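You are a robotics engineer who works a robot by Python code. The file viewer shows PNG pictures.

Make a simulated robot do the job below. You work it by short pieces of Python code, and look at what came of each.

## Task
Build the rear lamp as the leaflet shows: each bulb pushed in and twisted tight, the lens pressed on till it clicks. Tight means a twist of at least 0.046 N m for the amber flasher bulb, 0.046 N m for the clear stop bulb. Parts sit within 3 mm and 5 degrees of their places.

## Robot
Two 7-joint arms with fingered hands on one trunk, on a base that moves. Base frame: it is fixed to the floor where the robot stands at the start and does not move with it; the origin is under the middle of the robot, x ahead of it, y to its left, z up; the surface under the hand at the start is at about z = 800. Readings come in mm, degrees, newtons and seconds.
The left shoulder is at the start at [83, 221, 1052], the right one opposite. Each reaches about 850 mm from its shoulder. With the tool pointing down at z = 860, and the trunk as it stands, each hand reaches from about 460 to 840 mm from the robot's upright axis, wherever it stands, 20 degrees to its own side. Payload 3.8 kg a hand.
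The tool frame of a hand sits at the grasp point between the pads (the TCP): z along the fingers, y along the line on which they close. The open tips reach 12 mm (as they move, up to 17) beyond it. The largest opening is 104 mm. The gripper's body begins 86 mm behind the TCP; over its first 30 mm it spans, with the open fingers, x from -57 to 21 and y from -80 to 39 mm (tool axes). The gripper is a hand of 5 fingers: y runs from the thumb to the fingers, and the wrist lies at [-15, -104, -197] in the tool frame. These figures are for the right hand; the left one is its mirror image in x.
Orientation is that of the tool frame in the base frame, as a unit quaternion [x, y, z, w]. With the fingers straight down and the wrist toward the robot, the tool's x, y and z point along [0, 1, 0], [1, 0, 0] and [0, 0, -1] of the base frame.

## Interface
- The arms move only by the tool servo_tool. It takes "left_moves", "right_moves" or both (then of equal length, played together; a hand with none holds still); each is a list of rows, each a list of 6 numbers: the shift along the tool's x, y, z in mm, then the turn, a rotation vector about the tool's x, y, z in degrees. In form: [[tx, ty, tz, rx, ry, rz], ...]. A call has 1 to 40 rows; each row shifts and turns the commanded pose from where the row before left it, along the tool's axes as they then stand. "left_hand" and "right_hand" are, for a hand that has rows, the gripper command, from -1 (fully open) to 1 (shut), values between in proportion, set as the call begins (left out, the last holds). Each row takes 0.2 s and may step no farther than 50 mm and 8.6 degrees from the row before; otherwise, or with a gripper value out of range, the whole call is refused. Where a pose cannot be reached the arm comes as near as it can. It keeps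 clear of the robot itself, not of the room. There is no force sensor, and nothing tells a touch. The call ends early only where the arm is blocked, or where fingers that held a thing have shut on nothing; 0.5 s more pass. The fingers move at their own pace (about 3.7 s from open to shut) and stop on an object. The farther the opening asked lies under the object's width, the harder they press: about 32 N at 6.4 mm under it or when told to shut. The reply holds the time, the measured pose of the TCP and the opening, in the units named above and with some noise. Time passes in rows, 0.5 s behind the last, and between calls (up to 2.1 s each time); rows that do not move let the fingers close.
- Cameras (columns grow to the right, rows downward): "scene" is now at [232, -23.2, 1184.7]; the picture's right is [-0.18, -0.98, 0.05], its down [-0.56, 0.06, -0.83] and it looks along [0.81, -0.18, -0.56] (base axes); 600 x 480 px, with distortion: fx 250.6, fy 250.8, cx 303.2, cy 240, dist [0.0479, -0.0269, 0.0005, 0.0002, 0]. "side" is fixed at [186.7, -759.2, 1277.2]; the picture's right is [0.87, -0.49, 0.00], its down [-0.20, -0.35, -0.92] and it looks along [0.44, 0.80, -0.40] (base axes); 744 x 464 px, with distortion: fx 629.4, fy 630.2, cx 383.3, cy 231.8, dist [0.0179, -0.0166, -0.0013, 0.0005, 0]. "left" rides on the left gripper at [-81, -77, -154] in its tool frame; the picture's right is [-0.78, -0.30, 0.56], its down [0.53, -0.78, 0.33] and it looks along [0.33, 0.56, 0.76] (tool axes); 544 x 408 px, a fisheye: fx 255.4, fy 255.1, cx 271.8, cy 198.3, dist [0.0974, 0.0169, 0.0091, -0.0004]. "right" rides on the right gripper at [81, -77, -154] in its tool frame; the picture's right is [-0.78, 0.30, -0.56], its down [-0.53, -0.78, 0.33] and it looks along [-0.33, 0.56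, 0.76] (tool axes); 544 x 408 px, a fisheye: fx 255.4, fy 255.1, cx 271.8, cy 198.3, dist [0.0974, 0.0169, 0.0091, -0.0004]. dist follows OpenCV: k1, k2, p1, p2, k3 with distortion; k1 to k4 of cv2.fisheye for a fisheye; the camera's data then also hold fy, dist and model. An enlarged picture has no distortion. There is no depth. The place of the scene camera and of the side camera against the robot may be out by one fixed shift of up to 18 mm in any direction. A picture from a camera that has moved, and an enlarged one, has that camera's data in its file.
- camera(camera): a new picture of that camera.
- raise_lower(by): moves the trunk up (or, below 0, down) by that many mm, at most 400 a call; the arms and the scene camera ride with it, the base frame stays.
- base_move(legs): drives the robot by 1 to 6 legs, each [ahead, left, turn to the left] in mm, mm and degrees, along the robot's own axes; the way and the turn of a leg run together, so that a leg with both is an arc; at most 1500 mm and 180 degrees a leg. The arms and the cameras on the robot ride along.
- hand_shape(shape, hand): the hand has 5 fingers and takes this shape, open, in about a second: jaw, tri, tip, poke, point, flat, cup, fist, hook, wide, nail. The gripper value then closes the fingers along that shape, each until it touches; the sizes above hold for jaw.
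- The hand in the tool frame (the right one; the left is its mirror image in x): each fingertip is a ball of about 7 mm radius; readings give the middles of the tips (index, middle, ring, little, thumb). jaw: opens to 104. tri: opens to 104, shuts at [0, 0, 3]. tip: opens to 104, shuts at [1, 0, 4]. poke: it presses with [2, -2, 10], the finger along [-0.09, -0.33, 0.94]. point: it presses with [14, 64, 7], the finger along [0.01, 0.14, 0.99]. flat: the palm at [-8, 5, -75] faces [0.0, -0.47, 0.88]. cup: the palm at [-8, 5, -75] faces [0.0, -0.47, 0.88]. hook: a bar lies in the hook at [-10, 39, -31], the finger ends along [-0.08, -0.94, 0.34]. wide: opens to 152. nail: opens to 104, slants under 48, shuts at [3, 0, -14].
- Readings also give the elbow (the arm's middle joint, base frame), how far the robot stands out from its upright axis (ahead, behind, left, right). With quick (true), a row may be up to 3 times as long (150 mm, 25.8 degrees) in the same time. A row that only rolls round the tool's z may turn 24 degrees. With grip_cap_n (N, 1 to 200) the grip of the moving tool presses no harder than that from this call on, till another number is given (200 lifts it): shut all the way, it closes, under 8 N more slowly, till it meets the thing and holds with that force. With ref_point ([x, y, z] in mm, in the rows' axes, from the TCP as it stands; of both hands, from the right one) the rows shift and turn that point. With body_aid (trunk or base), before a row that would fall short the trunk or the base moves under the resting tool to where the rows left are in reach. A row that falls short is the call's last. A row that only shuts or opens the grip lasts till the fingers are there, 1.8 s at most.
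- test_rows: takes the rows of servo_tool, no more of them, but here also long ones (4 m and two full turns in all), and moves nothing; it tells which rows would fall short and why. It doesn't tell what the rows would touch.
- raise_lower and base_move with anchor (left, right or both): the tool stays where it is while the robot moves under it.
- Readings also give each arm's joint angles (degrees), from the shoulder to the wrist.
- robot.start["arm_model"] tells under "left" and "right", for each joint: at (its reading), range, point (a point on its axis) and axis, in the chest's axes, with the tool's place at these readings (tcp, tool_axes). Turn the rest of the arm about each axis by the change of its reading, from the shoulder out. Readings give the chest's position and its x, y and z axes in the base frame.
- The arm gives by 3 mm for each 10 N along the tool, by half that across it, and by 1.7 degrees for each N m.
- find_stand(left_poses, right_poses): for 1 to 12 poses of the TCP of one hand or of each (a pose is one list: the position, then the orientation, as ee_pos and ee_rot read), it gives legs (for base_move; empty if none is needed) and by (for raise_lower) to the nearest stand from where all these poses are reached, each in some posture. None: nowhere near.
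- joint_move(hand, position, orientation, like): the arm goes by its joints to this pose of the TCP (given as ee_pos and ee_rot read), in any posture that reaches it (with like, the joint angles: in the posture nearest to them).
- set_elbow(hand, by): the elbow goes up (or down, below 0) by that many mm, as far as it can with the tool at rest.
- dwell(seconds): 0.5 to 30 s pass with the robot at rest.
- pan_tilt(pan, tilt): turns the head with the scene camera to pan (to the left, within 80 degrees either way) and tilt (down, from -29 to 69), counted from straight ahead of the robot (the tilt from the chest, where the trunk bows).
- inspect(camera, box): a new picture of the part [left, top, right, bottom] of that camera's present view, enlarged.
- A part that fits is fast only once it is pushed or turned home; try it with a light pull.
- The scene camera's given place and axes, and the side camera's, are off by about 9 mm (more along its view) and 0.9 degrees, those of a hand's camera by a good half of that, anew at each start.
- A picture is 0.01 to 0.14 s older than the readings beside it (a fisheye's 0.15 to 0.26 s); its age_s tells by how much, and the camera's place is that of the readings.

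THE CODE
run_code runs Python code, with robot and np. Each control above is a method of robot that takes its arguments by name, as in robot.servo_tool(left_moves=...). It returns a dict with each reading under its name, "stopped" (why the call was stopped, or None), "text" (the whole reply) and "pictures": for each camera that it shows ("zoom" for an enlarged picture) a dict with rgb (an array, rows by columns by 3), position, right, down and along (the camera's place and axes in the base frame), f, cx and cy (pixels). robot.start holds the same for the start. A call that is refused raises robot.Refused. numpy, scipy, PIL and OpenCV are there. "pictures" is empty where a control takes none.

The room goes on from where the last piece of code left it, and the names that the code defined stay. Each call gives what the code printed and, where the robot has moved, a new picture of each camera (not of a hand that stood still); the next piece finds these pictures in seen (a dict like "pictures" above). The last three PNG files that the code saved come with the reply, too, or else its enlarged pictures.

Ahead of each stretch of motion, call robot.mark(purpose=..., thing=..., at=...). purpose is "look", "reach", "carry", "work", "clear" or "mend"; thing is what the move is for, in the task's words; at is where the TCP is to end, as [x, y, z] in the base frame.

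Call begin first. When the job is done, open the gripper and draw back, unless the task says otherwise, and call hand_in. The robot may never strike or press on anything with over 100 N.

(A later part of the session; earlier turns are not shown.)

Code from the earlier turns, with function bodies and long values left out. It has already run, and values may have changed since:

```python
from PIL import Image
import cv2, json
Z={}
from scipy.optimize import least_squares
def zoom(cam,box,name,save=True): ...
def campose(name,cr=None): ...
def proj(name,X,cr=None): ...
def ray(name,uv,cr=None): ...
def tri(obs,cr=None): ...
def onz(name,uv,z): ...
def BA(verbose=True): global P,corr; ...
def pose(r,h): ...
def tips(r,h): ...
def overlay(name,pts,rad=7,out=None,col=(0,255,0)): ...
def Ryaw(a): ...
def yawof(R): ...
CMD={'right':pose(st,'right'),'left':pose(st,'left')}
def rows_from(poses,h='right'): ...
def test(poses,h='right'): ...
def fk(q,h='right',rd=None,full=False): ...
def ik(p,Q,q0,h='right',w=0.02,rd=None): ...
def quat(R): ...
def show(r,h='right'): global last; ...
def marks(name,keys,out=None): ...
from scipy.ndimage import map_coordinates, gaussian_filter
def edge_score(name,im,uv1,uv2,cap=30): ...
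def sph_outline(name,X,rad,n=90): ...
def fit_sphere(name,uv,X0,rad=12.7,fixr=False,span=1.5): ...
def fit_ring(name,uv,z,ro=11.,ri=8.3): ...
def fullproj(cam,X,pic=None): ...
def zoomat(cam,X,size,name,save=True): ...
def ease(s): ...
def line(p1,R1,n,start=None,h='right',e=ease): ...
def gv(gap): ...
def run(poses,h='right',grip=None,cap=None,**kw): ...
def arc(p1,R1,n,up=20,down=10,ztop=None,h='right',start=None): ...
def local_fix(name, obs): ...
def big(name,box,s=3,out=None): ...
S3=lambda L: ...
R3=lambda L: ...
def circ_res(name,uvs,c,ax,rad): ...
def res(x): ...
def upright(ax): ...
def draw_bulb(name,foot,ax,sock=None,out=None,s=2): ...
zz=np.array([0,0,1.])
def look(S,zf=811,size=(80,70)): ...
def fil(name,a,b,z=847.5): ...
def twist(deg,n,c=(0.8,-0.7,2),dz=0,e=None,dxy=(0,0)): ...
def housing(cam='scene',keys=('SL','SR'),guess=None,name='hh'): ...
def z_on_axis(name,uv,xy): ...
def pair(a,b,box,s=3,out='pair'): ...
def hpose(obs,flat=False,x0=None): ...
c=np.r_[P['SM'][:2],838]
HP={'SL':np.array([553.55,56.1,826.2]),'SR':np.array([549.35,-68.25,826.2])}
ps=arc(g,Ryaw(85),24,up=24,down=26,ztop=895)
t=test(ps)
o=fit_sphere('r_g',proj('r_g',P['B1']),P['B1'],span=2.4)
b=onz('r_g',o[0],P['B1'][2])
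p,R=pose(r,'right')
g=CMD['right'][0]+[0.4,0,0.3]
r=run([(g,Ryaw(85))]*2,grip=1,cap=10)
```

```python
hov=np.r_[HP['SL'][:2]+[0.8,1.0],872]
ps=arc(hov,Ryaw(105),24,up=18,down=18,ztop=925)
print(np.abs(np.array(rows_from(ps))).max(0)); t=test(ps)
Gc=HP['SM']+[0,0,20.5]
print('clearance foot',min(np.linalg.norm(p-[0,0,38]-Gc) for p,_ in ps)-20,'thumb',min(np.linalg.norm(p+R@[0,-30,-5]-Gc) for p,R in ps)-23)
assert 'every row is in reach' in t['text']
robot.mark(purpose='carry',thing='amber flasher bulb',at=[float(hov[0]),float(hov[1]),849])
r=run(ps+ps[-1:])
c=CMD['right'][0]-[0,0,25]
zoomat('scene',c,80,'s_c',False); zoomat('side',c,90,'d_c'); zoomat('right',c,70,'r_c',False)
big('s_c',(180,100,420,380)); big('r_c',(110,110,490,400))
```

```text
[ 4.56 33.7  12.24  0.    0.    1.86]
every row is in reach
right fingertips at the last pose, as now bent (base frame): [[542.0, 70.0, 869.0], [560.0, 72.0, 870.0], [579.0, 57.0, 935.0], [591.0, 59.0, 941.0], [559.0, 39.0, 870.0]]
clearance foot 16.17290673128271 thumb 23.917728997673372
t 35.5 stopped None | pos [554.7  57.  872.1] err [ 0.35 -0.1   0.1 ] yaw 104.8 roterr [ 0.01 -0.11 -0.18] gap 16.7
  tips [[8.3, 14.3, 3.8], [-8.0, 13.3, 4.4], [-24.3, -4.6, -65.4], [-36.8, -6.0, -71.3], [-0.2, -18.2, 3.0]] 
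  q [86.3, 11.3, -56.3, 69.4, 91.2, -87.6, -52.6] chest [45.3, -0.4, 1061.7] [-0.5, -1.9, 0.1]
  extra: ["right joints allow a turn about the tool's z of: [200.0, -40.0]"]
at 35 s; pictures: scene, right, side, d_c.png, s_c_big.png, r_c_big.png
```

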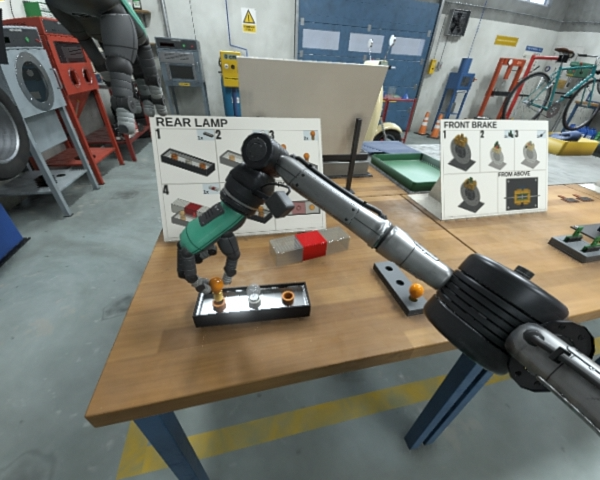

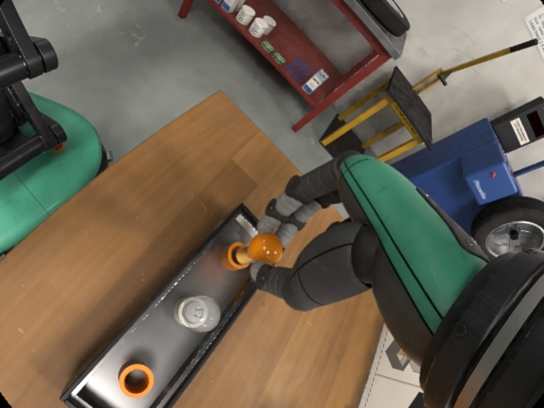

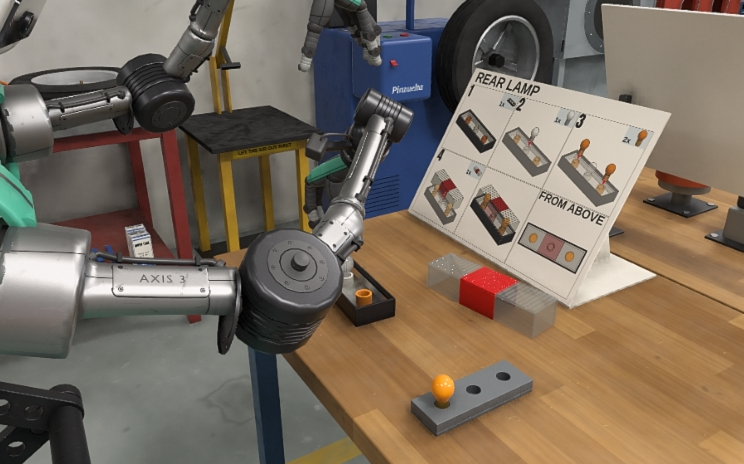

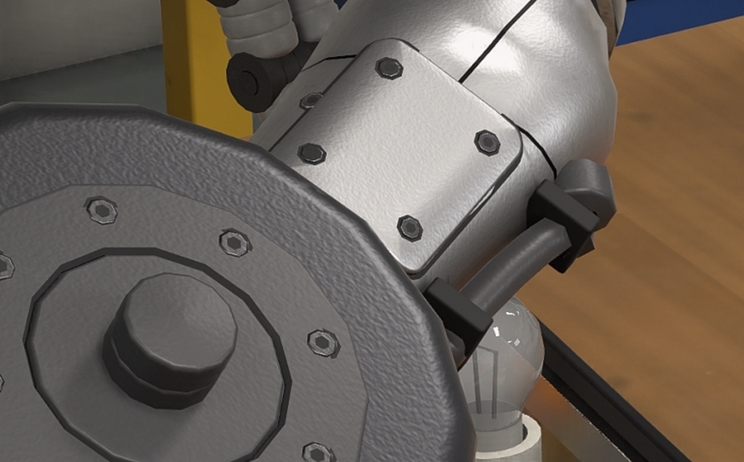

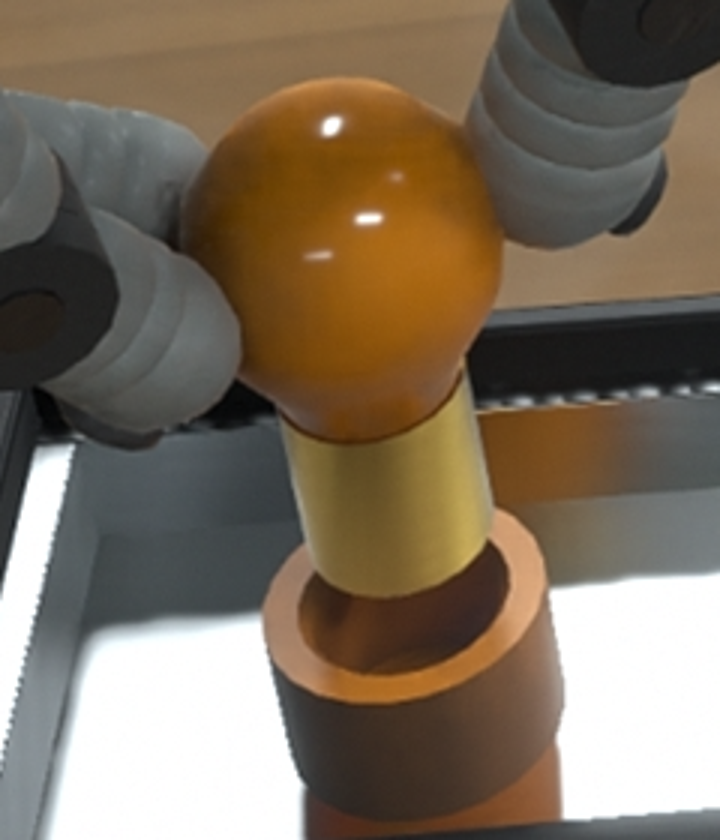

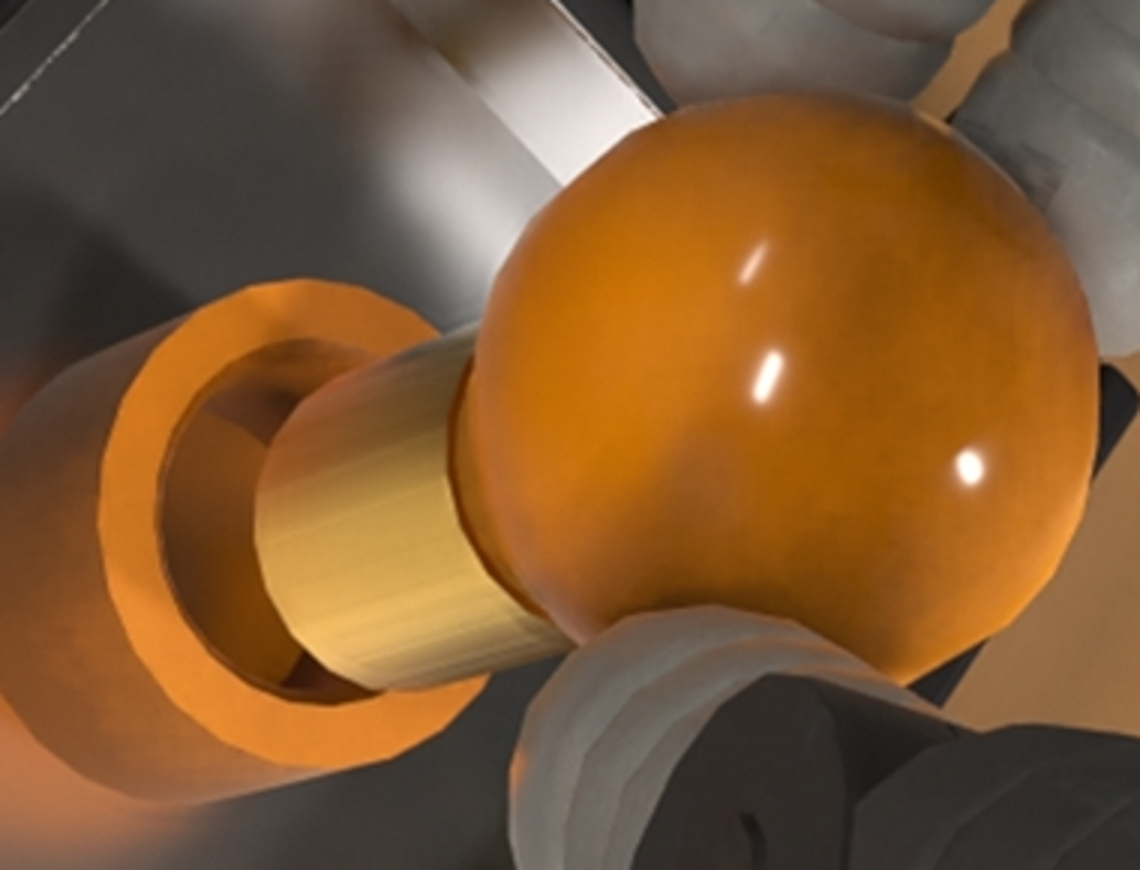

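```python
def B3(L,o): return [((u+.5)/3-.5+o[0],(v+.5)/3-.5+o[1]) for u,v in L]
def bulbfit(S,sock,glob,bot,top,off):
    gl={}
    for n in('s_c','r_c'):
        pts=B3(sock[n],off[n]); s=least_squares(lambda x:circ_res(n,pts,np.r_[x,S[2]],zz,11.55),S[:2]); print(n,'socket',s.x-S[:2],np.abs(s.fun).max())
        local_fix(n,[(S,proj(n,np.r_[s.x,S[2]]))])
        gl[n]=fit_sphere(n,B3([glob[n]],off[n])[0],CMD['right'][0],12.5,True,span=.9); print(gl[n])
    def res(x):
        G=x[:3]; ax=np.r_[x[3:5],1]; ax/=np.linalg.norm(ax); r=[]
        for n in('s_c','r_c'):
            r+=list((proj(n,G)-gl[n][0])/4); r+=circ_res(n,B3(bot[n],off[n]),G-ax*x[5],ax,7.45); r+=circ_res(n,B3(top[n],off[n]),G-ax*x[6],ax,7.45)
        return r+[(x[5]-34.7)*.3,(x[6]-16.4)*.3]
    s=least_squares(res,np.r_[CMD['right'][0],0,0,34.7,16.4]); ax=np.r_[s.x[3:5],1];ax/=np.linalg.norm(ax); G=s.x[:3]; foot=G-ax*s.x[5]
    print(s.x,'lean',np.degrees(s.x[3:5]),np.abs(s.fun).max(),'foot-socket',foot-S,'G-tcp',G-pose(last,'right')[0]); return G,ax,foot
off={'s_c':(180,100),'r_c':(110,110)}
G,ax,foot=bulbfit(HP['SL'],
 {'s_c':[(300,550),(272,585),(263,625),(280,670),(325,698),(375,704),(440,690),(500,655),(540,605),(546,565),(525,527)],'r_c':[(430,325),(370,290),(305,278),(240,288),(180,328),(130,392),(103,470),(99,525),(115,610),(165,695),(240,750),(320,768),(400,752),(465,712)]},
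 {'s_c':(343,238),'r_c':(790,400)},
 {'s_c':[(312,563),(335,587),(380,598),(425,592),(462,572),(488,540)],'r_c':[(340,377),(295,412),(265,465),(254,525),(268,590),(300,645),(350,680),(400,691)]},
 {'s_c':[(285,418),(310,438),(350,444),(395,436),(435,412),(460,380)],'r_c':[(470,362),(452,405),(446,460),(458,520),(490,575),(535,613)]},off)
```

```text
s_c socket [-0.4   0.08] 0.26763496029126443
s_c shift [-0.46  1.22]
((np.float64(293.0), np.float64(181.1)), 12.5, np.float64(1.155702322381618))
r_c socket [2.   2.24] 0.1733442951793407
r_c shift [18.57 -2.37]
((np.float64(371.9), np.float64(244.4)), 12.5, np.float64(1.3482436650265344))
[555.16  55.67 866.21   0.     0.    33.73  15.33] lean [0.12 0.02] 0.3218173592963476 foot-socket [ 1.54 -0.44  6.28] G-tcp [ 0.46 -1.33 -5.89]
at 35 s; pictures: none, as the robot has not moved
```

```python
p0,Ra=CMD['right']; p1=p0+[-1.4,0.4,-6.3]
ps=[(p0+[-0.9,0.25,-1.2],Ra),(p0+[-1.4,0.4,-4],Ra),(p1,Ra),(p1,Ra)]
r=run(ps)
def look(S,zf,size=(80,70),rshift=(2,2.2)):
    c=np.r_[S[:2],840]
    zoomat('scene',c,size[0],'s_c',False); zoomat('right',c,size[1],'r_c',False)
    for n,d in(('s_c',(-.4,0)),('r_c',rshift)):
        o=fit_ring(n,proj(n,S+np.r_[d,0]),S[2],11.55,8.55); print(n,'socket off',onz(n,o[0],S[2])-S,o[1:]); local_fix(n,[(S,o[0])]); draw_bulb(n,np.r_[S[:2],zf],zz,S,s=1.5)
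look(HP['SL'],826.2)
```

```text
t 36.5 stopped None | pos [553.   56.4 866.2] err [ 0.05 -1.1   0.5 ] yaw 104.8 roterr [-0.1  -0.13 -0.18] gap 16.7
  tips [[8.3, 14.3, 3.8], [-8.0, 13.3, 4.4], [-24.3, -4.6, -65.4], [-36.8, -6.0, -71.3], [-0.2, -18.2, 3.0]] 
  q [85.5, 11.6, -56.5, 70.0, 90.9, -87.2, -52.7] chest [45.3, -0.4, 1061.7] [-0.5, -1.9, 0.1]
  extra: ["right joints allow a turn about the tool's z of: [200.0, -50.0]"]
s_c socket off [-0.45  0.01  0.  ] (np.float64(11.539924877561097), np.float64(8.694254441565043))
s_c shift [-0.2   1.33]
r_c socket off [2.29 2.1  0.  ] (np.float64(11.597979452228127), np.float64(7.800216697627979))
r_c shift [19.63 -0.24]
at 37 s; pictures: scene, right, side, s_c.png, r_c.png
```

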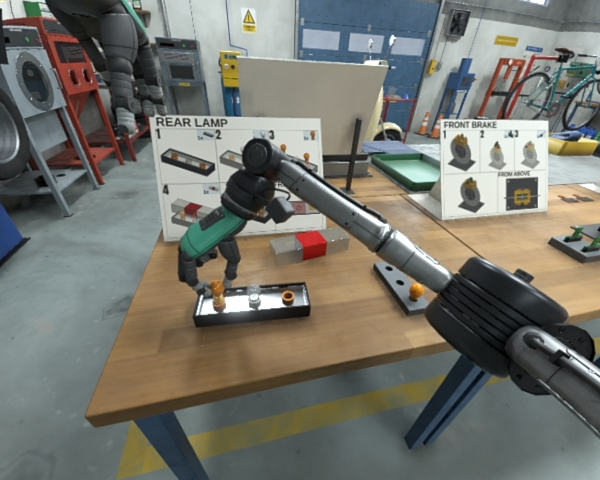

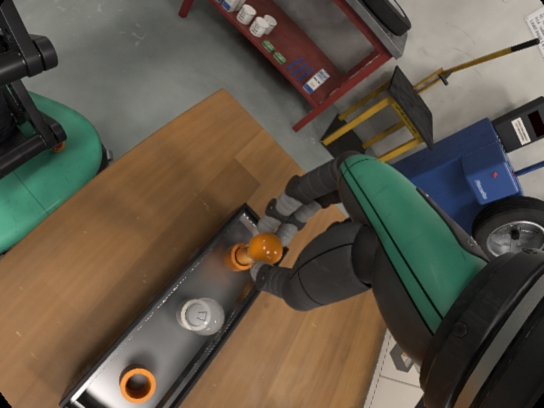

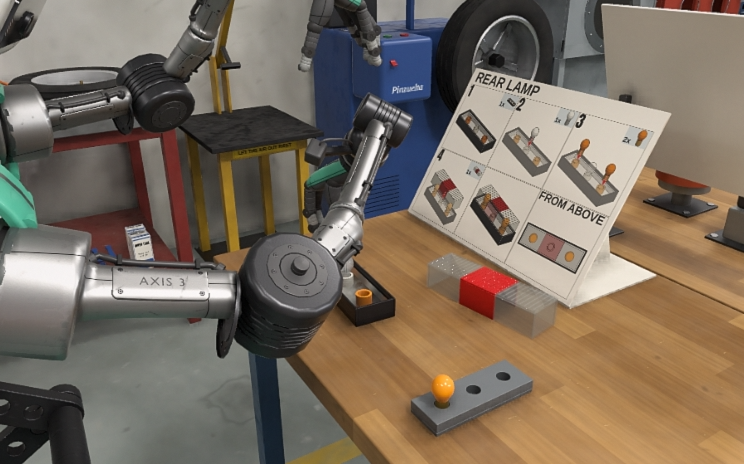

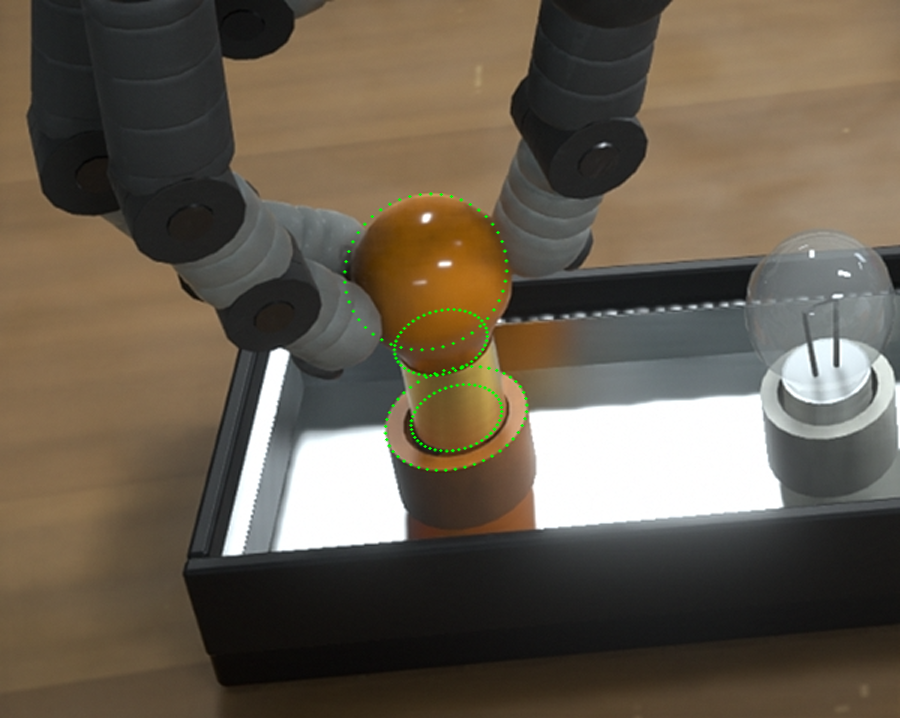

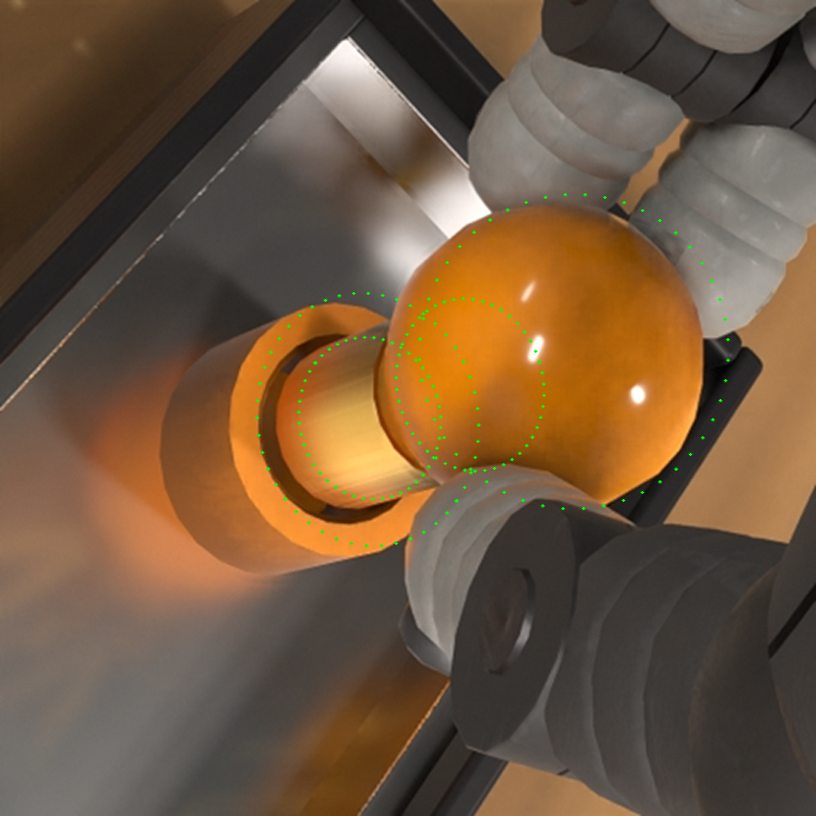

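```python
print(Z['r_c']['position'],Z['r_c']['age_s'])
look(HP['SL'],826.2,rshift=(0,0))
print(Z['r_c']['position'],Z['r_c']['age_s'])
rr=robot.camera(camera='right'); print(rr['text'][:600])
```

```text
[ 494.8  -39.6 1019.9] 0.196
s_c socket off [-0.45  0.01  0.  ] (np.float64(11.53927570166211), np.float64(8.687957050334392))
s_c shift [-0.2   1.33]
r_c socket off [ 0.72 -0.62  0.  ] (np.float64(11.514009535692935), np.float64(8.650391404403019))
r_c shift [1.13 6.86]
[ 494.8  -39.6 1019.9] 0.196
taken
at 37 s; pictures: s_c.png, r_c.png
```

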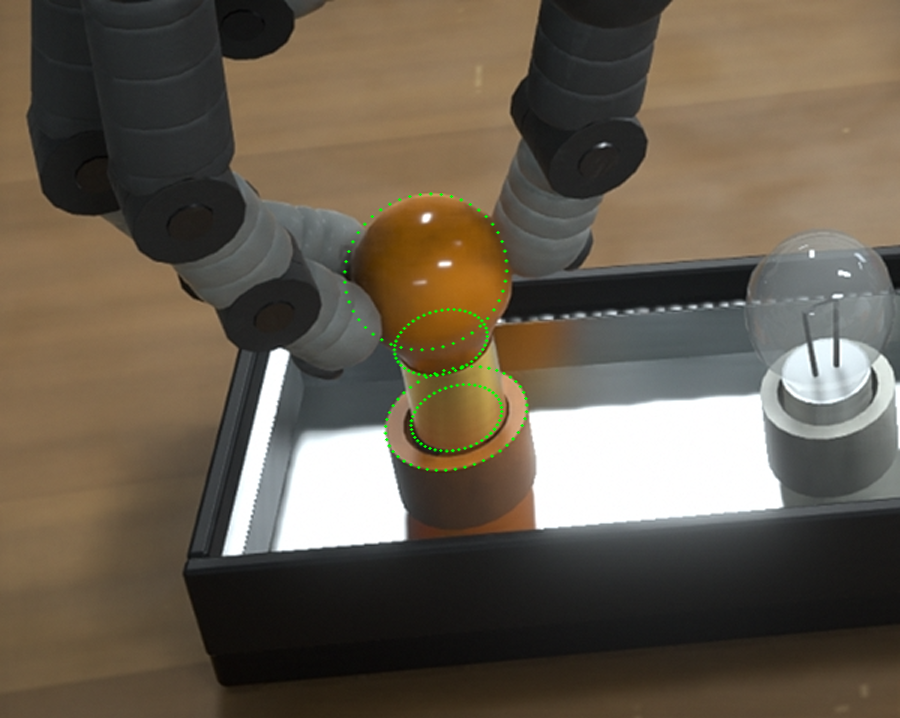

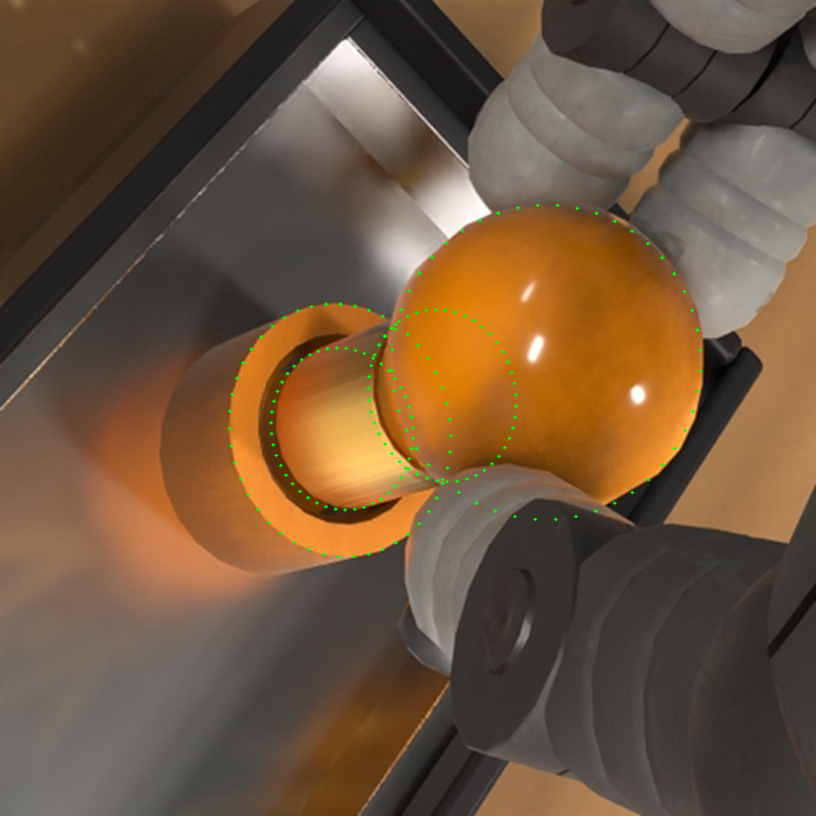

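```python
p0,Ra=CMD['right']; p1=np.r_[p0[:2]+[0,0.5],849.0]
robot.mark(purpose='work',thing='amber flasher bulb',at=p1.tolist())
ps=line(p1,Ra,6); r=run(ps)
look(HP['SL'],812,rshift=(0.5,0))
```

```text
t 38.2 stopped None | pos [554.   57.3 851.7] err [ 1.05 -0.7   2.7 ] yaw 104.7 roterr [ 0.03 -0.23 -0.3 ] gap 18.1
  tips [[8.7, 13.9, 4.2], [-9.2, 12.9, 3.9], [-24.3, -4.6, -65.4], [-36.8, -6.0, -71.3], [-0.2, -18.2, 3.0]] 
  q [84.4, 11.9, -58.0, 69.8, 91.0, -85.3, -53.8] chest [43.3, -0.4, 1063.4] [-0.5, -1.9, 0.1]
  extra: ["right joints allow a turn about the tool's z of: [200.0, -50.0]"]
s_c socket off [-0.59  0.6   0.  ] (np.float64(11.562818907786387), np.float64(8.671605510702493))
s_c shift [-2.59  1.98]
r_c socket off [ 0.61 -0.03  0.  ] (np.float64(10.869561016125173), np.float64(9.157123935949897))
r_c shift [2.88 3.13]
at 38 s; pictures: scene, right, side, s_c.png, r_c.png
```

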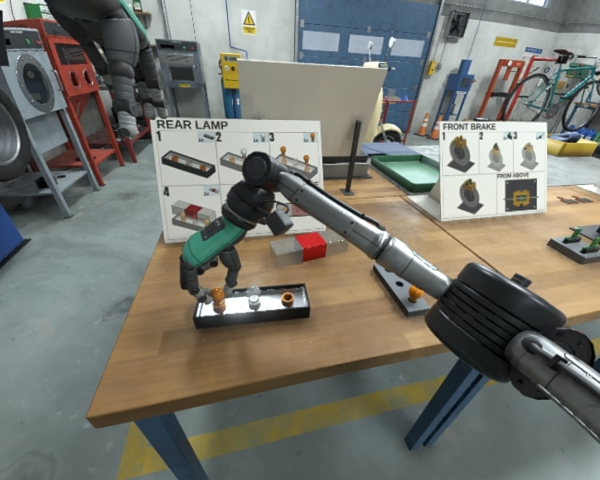

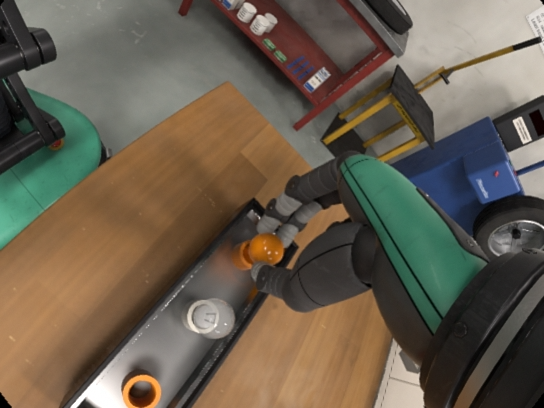

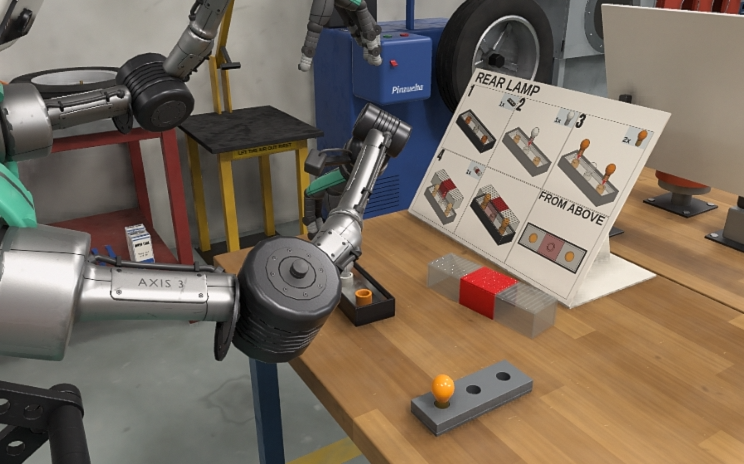

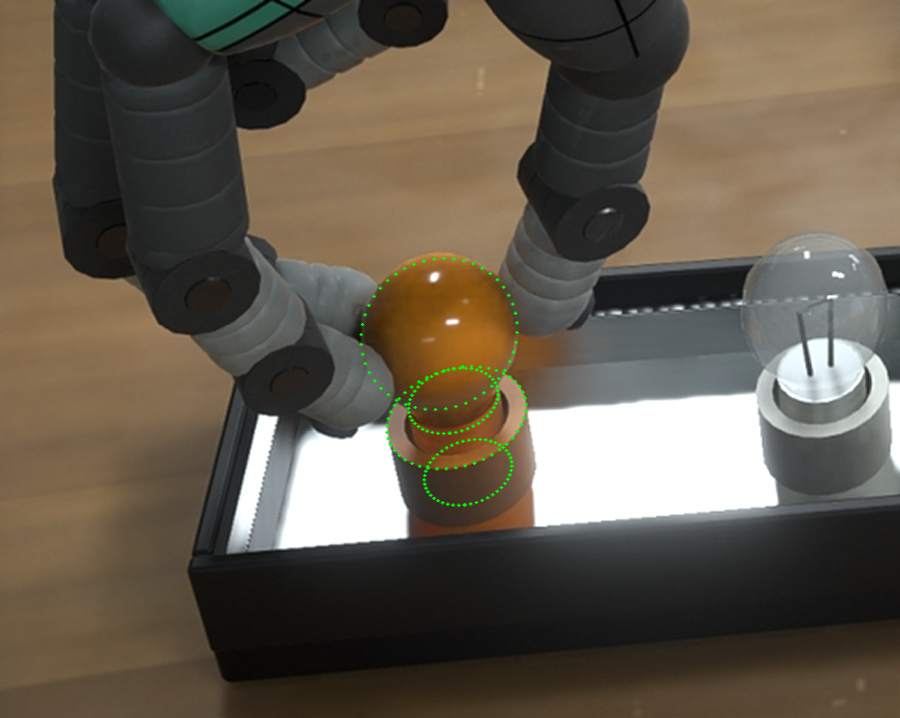

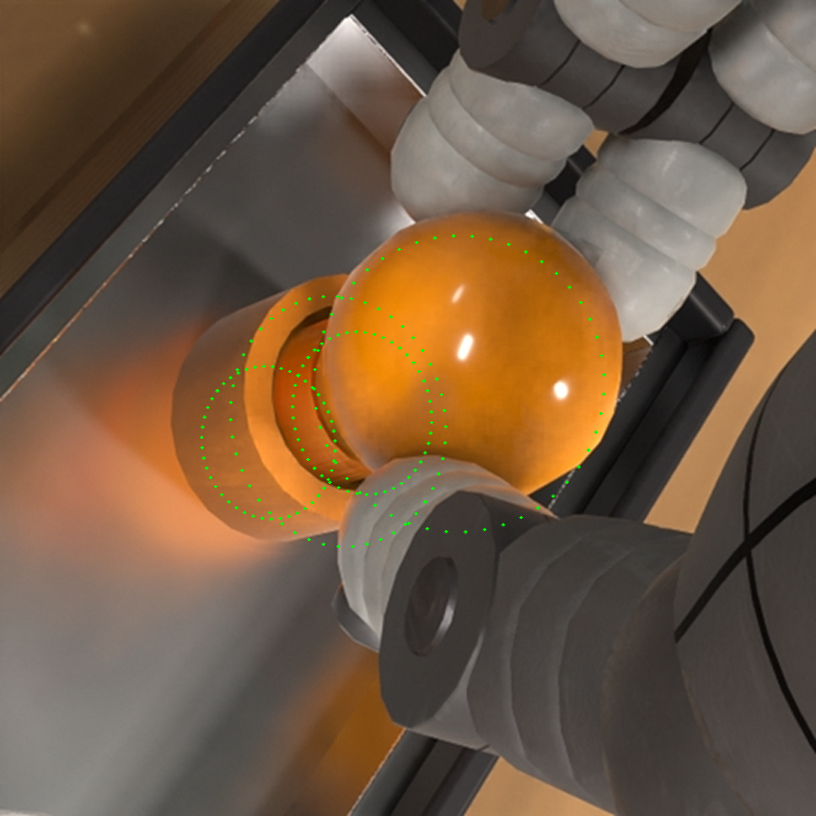

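```python
zoom('right',[235,218,295,278],'tex0',False)
ps=twist(109,15,c=(0.3,-1.0,4)); t=test(ps); assert 'every row is in reach' in t['text']
r=run(ps+ps[-1:])
zoom('right',[235,218,295,278],'tex1',False)
def hp(n,s1=1.5,s2=10,g=900):
    a=np.log(Z[n]['rgb'].astype(float)[...,:2].mean(-1)+10); return np.clip(128+g*(gaussian_filter(a,s1)-gaussian_filter(a,s2))*4,0,255).astype(np.uint8)
def texpair(a,b):
    Image.fromarray(np.vstack([np.hstack([Z[a]['rgb'],Z[b]['rgb']]),np.repeat(np.hstack([hp(a),hp(b)])[...,None],3,2)])).save('tex.png')
h=housing('scene',keys=('SM','SR'))
zoomat('scene',HP['SM']+[0,20,15],160,'s_w'); zoomat('side',HP['SL']+[0,0,15],110,'d_c'); texpair('tex0','tex1')
```

```text
every row is in reach
right fingertips at the last pose, as now bent (base frame): [[568.0, 66.0, 846.0], [566.0, 48.0, 846.0], [548.0, 33.0, 915.0], [546.0, 21.0, 921.0], [536.0, 59.0, 847.0]]
t 41.6 stopped None | pos [553.7  57.1 851.1] err [-0.2   0.51  2.1 ] yaw -4.0 roterr [0.41 0.07 0.03] gap 17.5
  tips [[8.7, 13.9, 4.2], [-9.5, 15.6, 3.7], [-24.3, -4.6, -65.4], [-36.8, -6.0, -71.3], [-2.7, -18.0, 2.1]] 
  q [81.5, 11.1, -66.9, 97.4, 31.1, -100.5, 71.7] chest [43.9, -0.3, 1062.1] [-0.5, -1.9, 0.1]
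  extra: ["right joints allow a turn about the tool's z of: [90.0, -150.0]"]
scene SM [549.39  -3.37 826.2 ] 12.03 7.59
scene SR [552.84 -64.16 826.2 ] 7.66 7.65
housing yaw 3.25 mid [551.11 -33.76 826.2 ]
at 42 s; pictures: scene, right, side, s_w.png, d_c.png, tex.png
```

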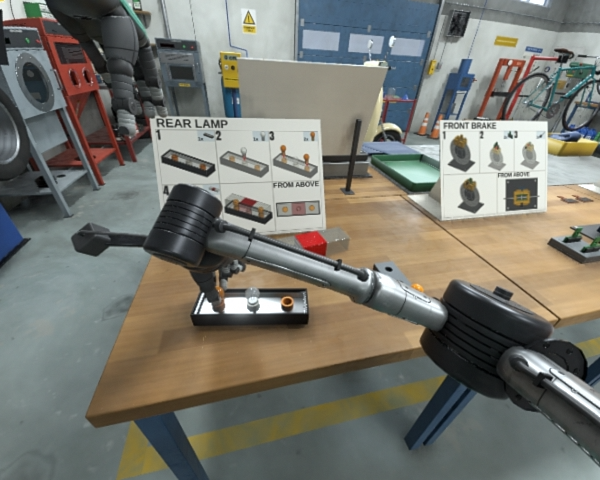

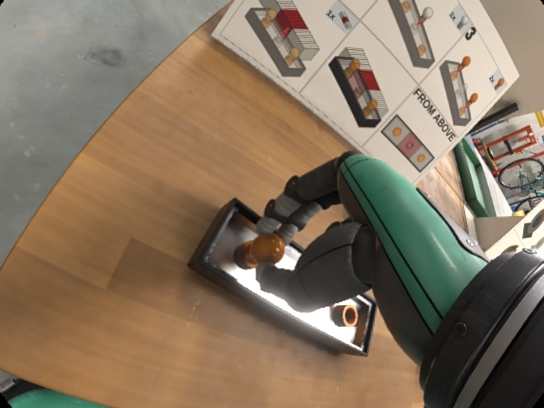

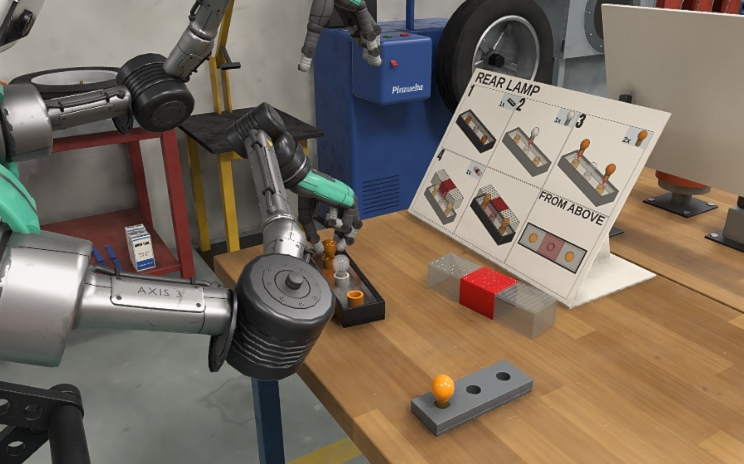

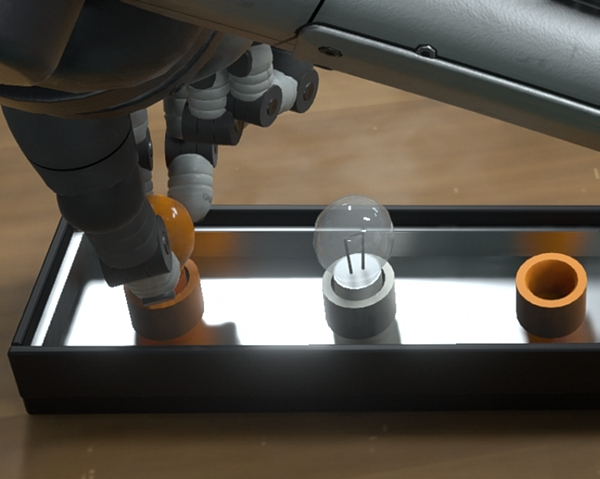

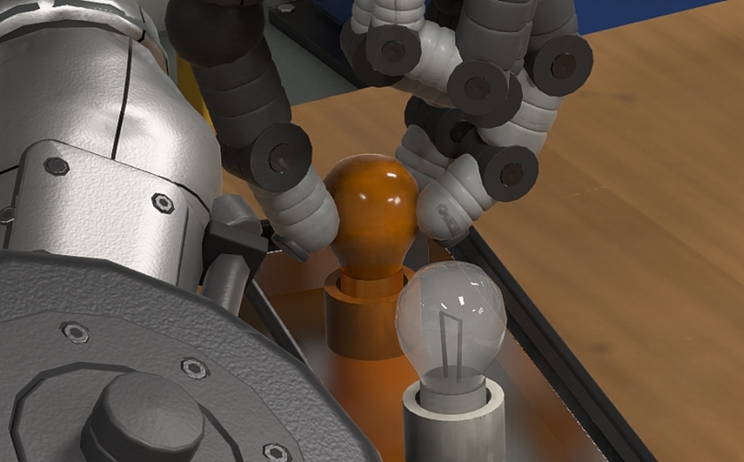

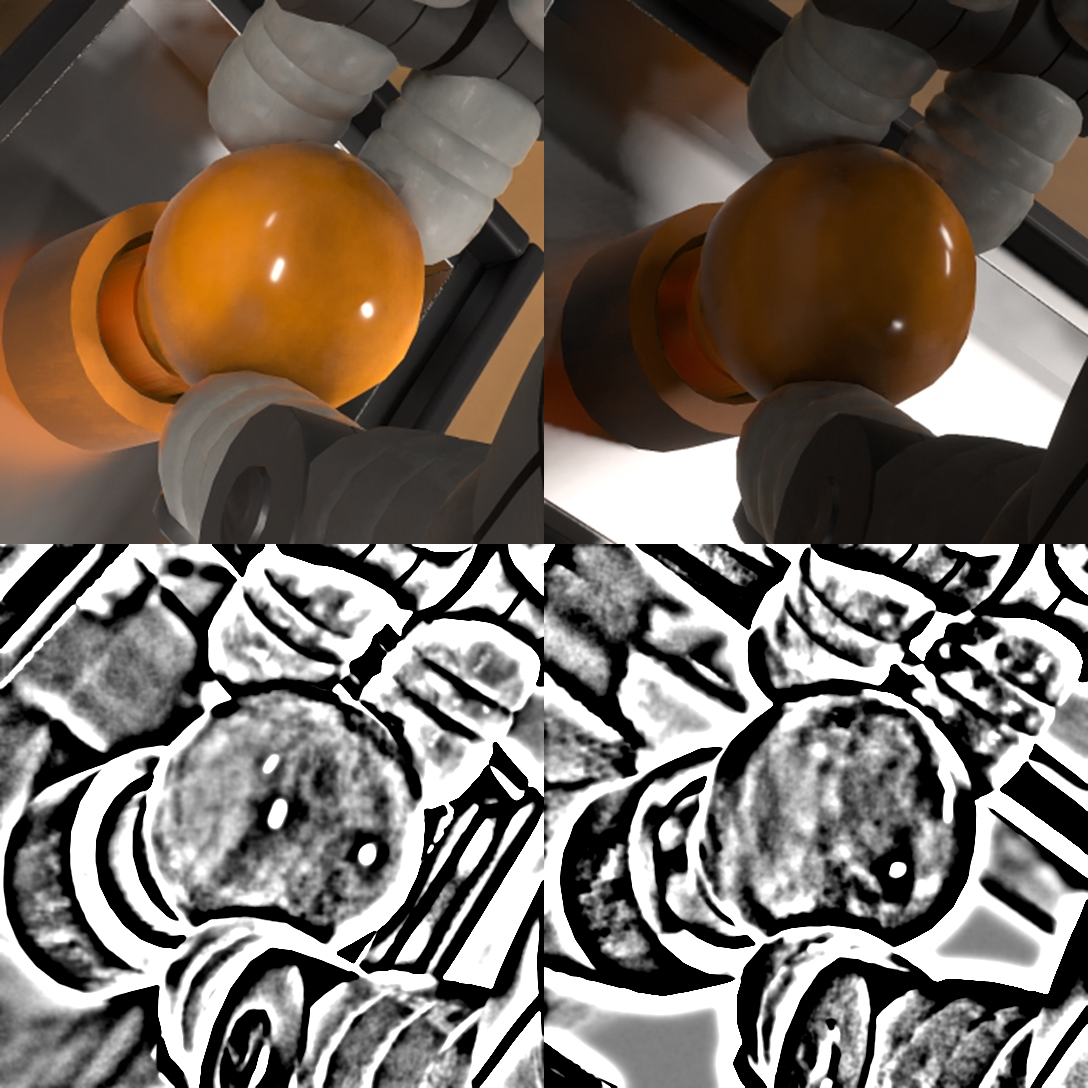

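```python
def unwrap(n,uv,Gz=847.0):
    o=fit_sphere(n,uv,onz(n,uv,Gz),12.5,True); G=onz(n,o[0],Gz); C,_=campose(n)
    lat=np.radians(np.arange(5,80,0.75))[:,None]; lon=np.radians(np.arange(0,360,1.))[None]
    N=np.stack([np.cos(lat)*np.cos(lon),np.cos(lat)*np.sin(lon),np.sin(lat)+0*lon],-1); X=G+12.4*N; q=proj(n,X)
    v=(C-G)/np.linalg.norm(C-G); vis=N@v>0.5
    rgb=Z[n]['rgb'].astype(float); a=np.log(np.clip(rgb[...,0]-0.8*rgb[...,2],1,None)+5); f=gaussian_filter(a,1.2)-gaussian_filter(a,6)
    bad=cv2.dilate((np.abs(f)>0.035).astype(np.uint8),np.ones((13,13),np.uint8))
    T=map_coordinates(f,[q[...,1],q[...,0]],order=1); m=vis&(map_coordinates(bad,[q[...,1],q[...,0]],order=0)==0)
    return np.clip(T,-.015,.015)*m,m*np.cos(lat)
def texturn(a,uva,b,uvb):
    A,ma=unwrap(a,uva); B,mb=unwrap(b,uvb); sc=[]
    for k in range(-180,180):
        Ar,mr=np.roll(A,k,1),np.roll(ma,k,1); w=np.sqrt(mr*mb)
        sc.append((w*Ar*B).sum()/np.sqrt((w*Ar*Ar).sum()*(w*B*B).sum()+1e-12)*np.sqrt(w.sum()/ma.sum()))
    sc=np.array(sc); i=np.argsort(-sc)[:8]; print([(int(k-180),round(float(sc[k]),2)) for k in i],'sd',sc.std().round(3))
texturn('tex0',(286,275),'tex1',(294,278))
oR=fit_ring('s_w',(552,279),826.2,11.55,8.55); oM=fit_ring('s_w',(359,282),826.2,11.55,8.55); a,b=onz('s_w',oR[0],826.2),onz('s_w',oM[0],826.2); print(oR,oM,a,b,np.degrees(np.arctan2(a[0]-b[0],b[1]-a[1])))
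fil('d_c',(460,321),(442,312),846.7)
```

```text
[(-105, 0.24), (-106, 0.24), (-104, 0.24), (-107, 0.23), (-103, 0.22), (-102, 0.21), (-108, 0.21), (-101, 0.2)] sd 0.076
((np.float64(551.0), np.float64(279.0)), np.float64(11.546993315780396), np.float64(8.530532085605158)) ((np.float64(357.7), np.float64(279.5)), np.float64(11.548521967588613), np.float64(8.680501970572877)) [537.   -65.06 826.2 ] [545.54  -3.47 826.2 ] -7.892382314901432
filament -75.5 6.2 [545.79  -4.06 846.7 ]
at 42 s; pictures: none, as the robot has not moved
```

```python
Z['d_prev']=Z['d_c']
ps=twist(-8,2,c=(0.3,-1.0,4),dz=0.5); ps+=line(ps[-1][0]+[0,0,3.8],ps[-1][1],2,start=ps[-1])
r=run(ps+ps[-1:])
zoomat('scene',HP['SM']+[0,20,15],160,'s_w'); zoomat('side',HP['SL']+[0,0,15],110,'d_c',False)
pair('d_prev','d_c',(290,130,530,460),2.5)
```

```text
t 43.0 stopped None | pos [552.9  58.3 853.4] err [-1.04  1.57  0.1 ] yaw 3.7 roterr [ 0.01 -0.16 -0.27] gap 17.7
  tips [[8.4, 15.0, 3.9], [-9.2, 14.9, 3.5], [-24.3, -4.6, -65.4], [-36.8, -6.0, -71.3], [2.1, -18.6, 3.1]] 
  q [82.1, 13.5, -67.0, 99.0, 34.1, -96.0, 65.5] chest [44.4, -0.3, 1062.2] [-0.5, -1.9, 0.1]
  extra: ["right joints allow a turn about the tool's z of: [100.0, -150.0]"]
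at 43 s; pictures: scene, right, side, s_w.png, pair.png
```

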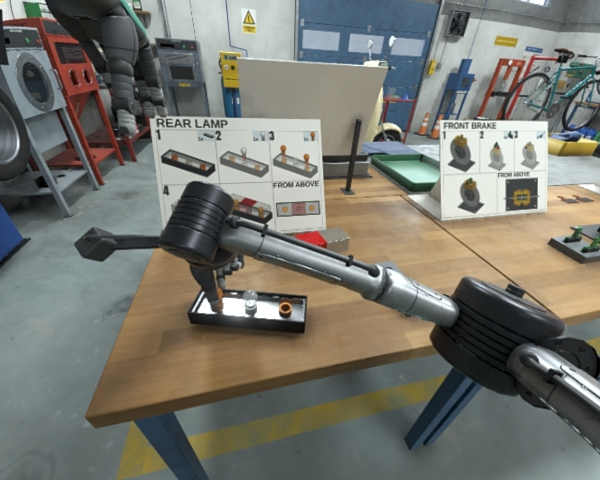

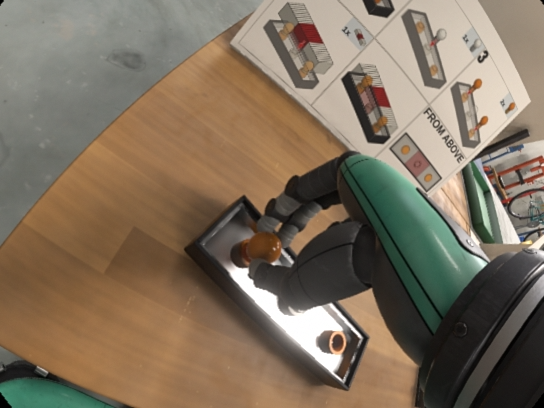

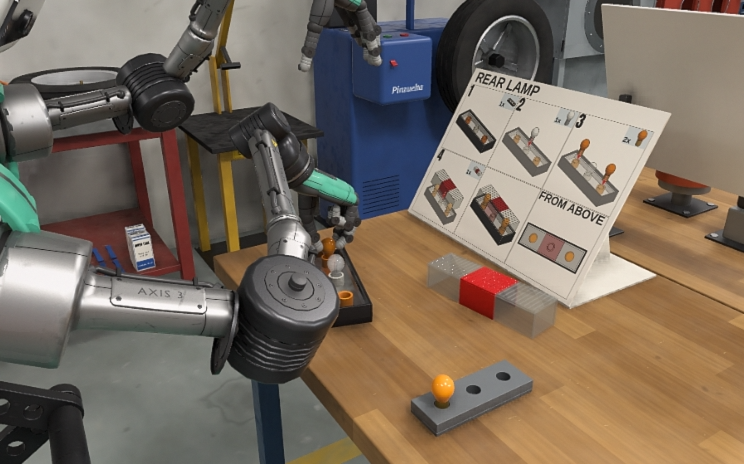

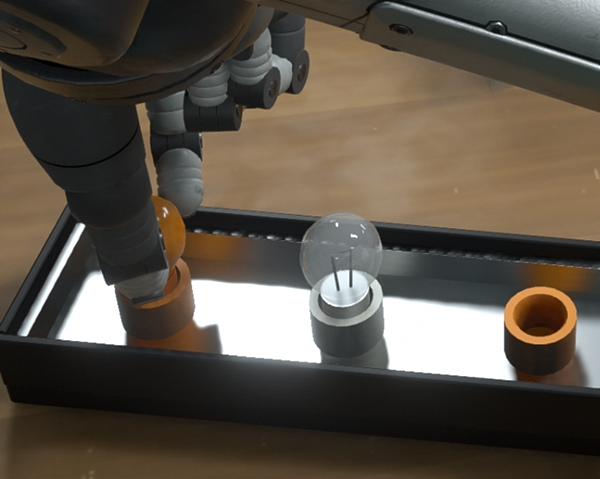

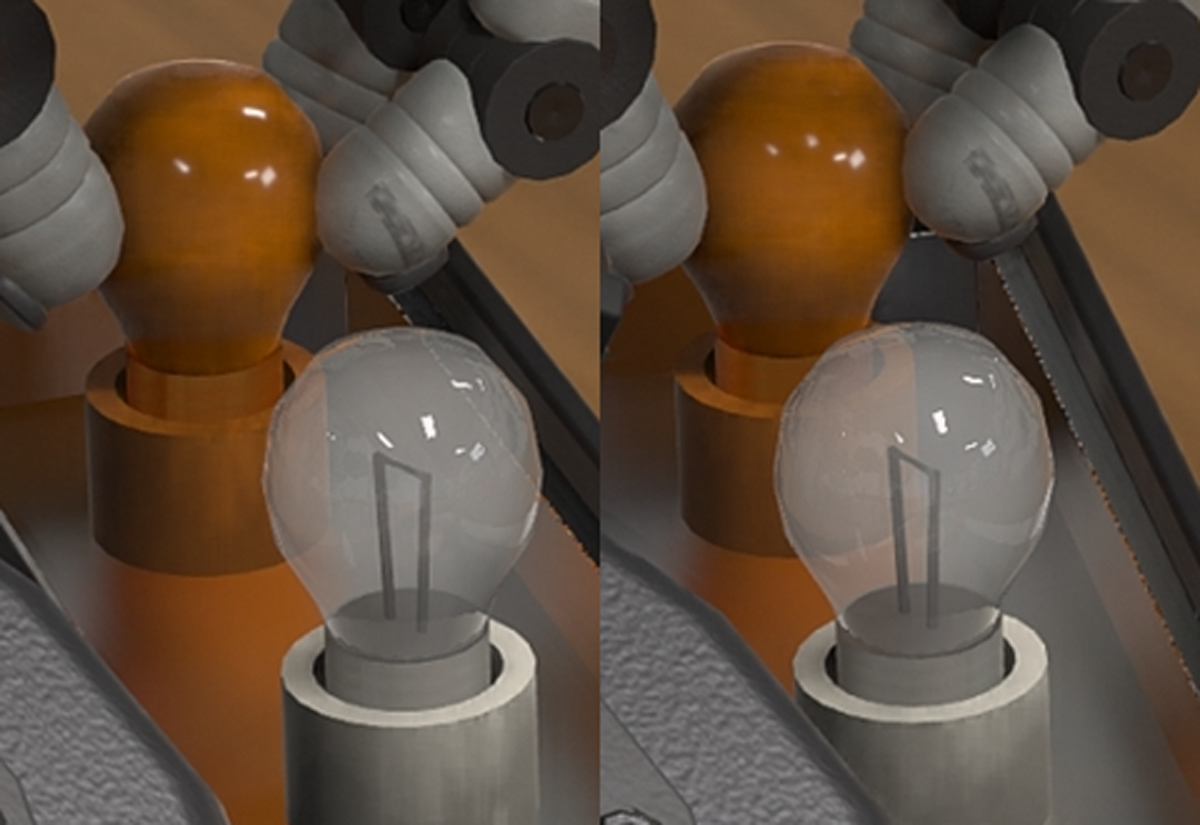

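```python
p0,Ra=CMD['right']; ps=line(p0+[0,0,-2.4],Ra,2)
robot.mark(purpose='clear',thing='amber flasher bulb',at=(p0+[0,0,25]).tolist())
r=run(ps)
r=run([CMD['right']],grip=gv(44))
assert r['right_finger_gap']>36
g=np.r_[P['B2'][:2]+[1.1,1.3],844.0]
ps=arc(g,Ryaw(85),26,up=24,down=26,ztop=897)
print(np.abs(np.array(rows_from(ps))).max(0)); t=test(ps)
assert 'every row is in reach' in t['text']
robot.mark(purpose='reach',thing='amber flasher bulb',at=g.tolist())
r=run(ps+ps[-1:])
zoomat('scene',P['B2'],80,'s_g');overlay('s_g',tips(r,'right')[[0,1,4]])
zoomat('side',P['B2'],80,'d_g');overlay('d_g',tips(r,'right')[[0,1,4]])
zoomat('right',P['B2'],80,'r_g')
o=fit_sphere('r_g',proj('r_g',P['B2']),P['B2'],span=3); b=onz('r_g',o[0],P['B2'][2]); p,R=pose(r,'right'); print(o,b,'in tool',R.T@(b-p))
```

```text
t 43.6 stopped None | pos [553.8  58.2 852.3] err [-0.14  1.47  1.4 ] yaw 3.7 roterr [ 0.01 -0.16 -0.27] gap 18.2
  tips [[8.4, 15.0, 3.9], [-8.9, 13.6, 5.2], [-24.3, -4.6, -65.4], [-36.8, -6.0, -71.3], [2.1, -18.6, 3.1]] 
  q [81.9, 13.6, -67.1, 99.0, 33.9, -95.9, 65.6] chest [44.2, -0.3, 1062.3] [-0.5, -1.9, 0.1]
  extra: ["right joints allow a turn about the tool's z of: [100.0, -150.0]"]
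t 45.2 stopped None | pos [553.7  58.4 852.1] err [-0.24  1.67  1.2 ] yaw 3.7 roterr [ 0.01 -0.16 -0.27] gap 43.5
  tips [[8.2, 29.2, 4.2], [-9.3, 28.9, 4.7], [-24.9, -7.0, -56.0], [-36.3, -8.1, -61.9], [-0.4, -29.9, 3.0]] 
  q [81.9, 13.6, -67.1, 99.0, 33.9, -95.9, 65.6] chest [44.2, -0.3, 1062.2] [-0.5, -1.9, 0.1]
  extra: ["right joints allow a turn about the tool's z of: [100.0, -150.0]"]
[24.27 25.34  9.84  0.    0.    6.54]
every row is in reach
right fingertips at the last pose, as now bent (base frame): [[513.0, -278.0, 841.0], [530.0, -279.0, 841.0], [543.0, -317.0, 901.0], [554.0, -319.0, 907.0], [516.0, -337.0, 842.0]]
t 50.9 stopped None | pos [ 519.2 -307.1  844. ] err [0.06 1.36 0.  ] yaw 85.0 roterr [-0.11  0.   -0.04] gap 43.5
  tips [[8.2, 29.2, 4.2], [-9.3, 28.9, 4.7], [-24.9, -7.0, -56.0], [-36.3, -8.1, -61.9], [-0.4, -29.9, 3.0]] 
  q [63.1, 63.4, -36.8, 90.0, 106.2, -88.9, -65.0] chest [44.4, -0.3, 1061.9] [-0.5, -1.9, 0.1]
  extra: ["right joints allow a turn about the tool's z of: [220.0, -110.0]"]
((np.float64(279.5), np.float64(268.1)), np.float64(12.3933924722559), np.float64(1.6212104096218043)) [ 519.49 -310.43  839.45] in tool [-0.58 -3.28  4.55]
at 51 s; pictures: scene, right, side, s_g.png, d_g.png, r_g.png
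```

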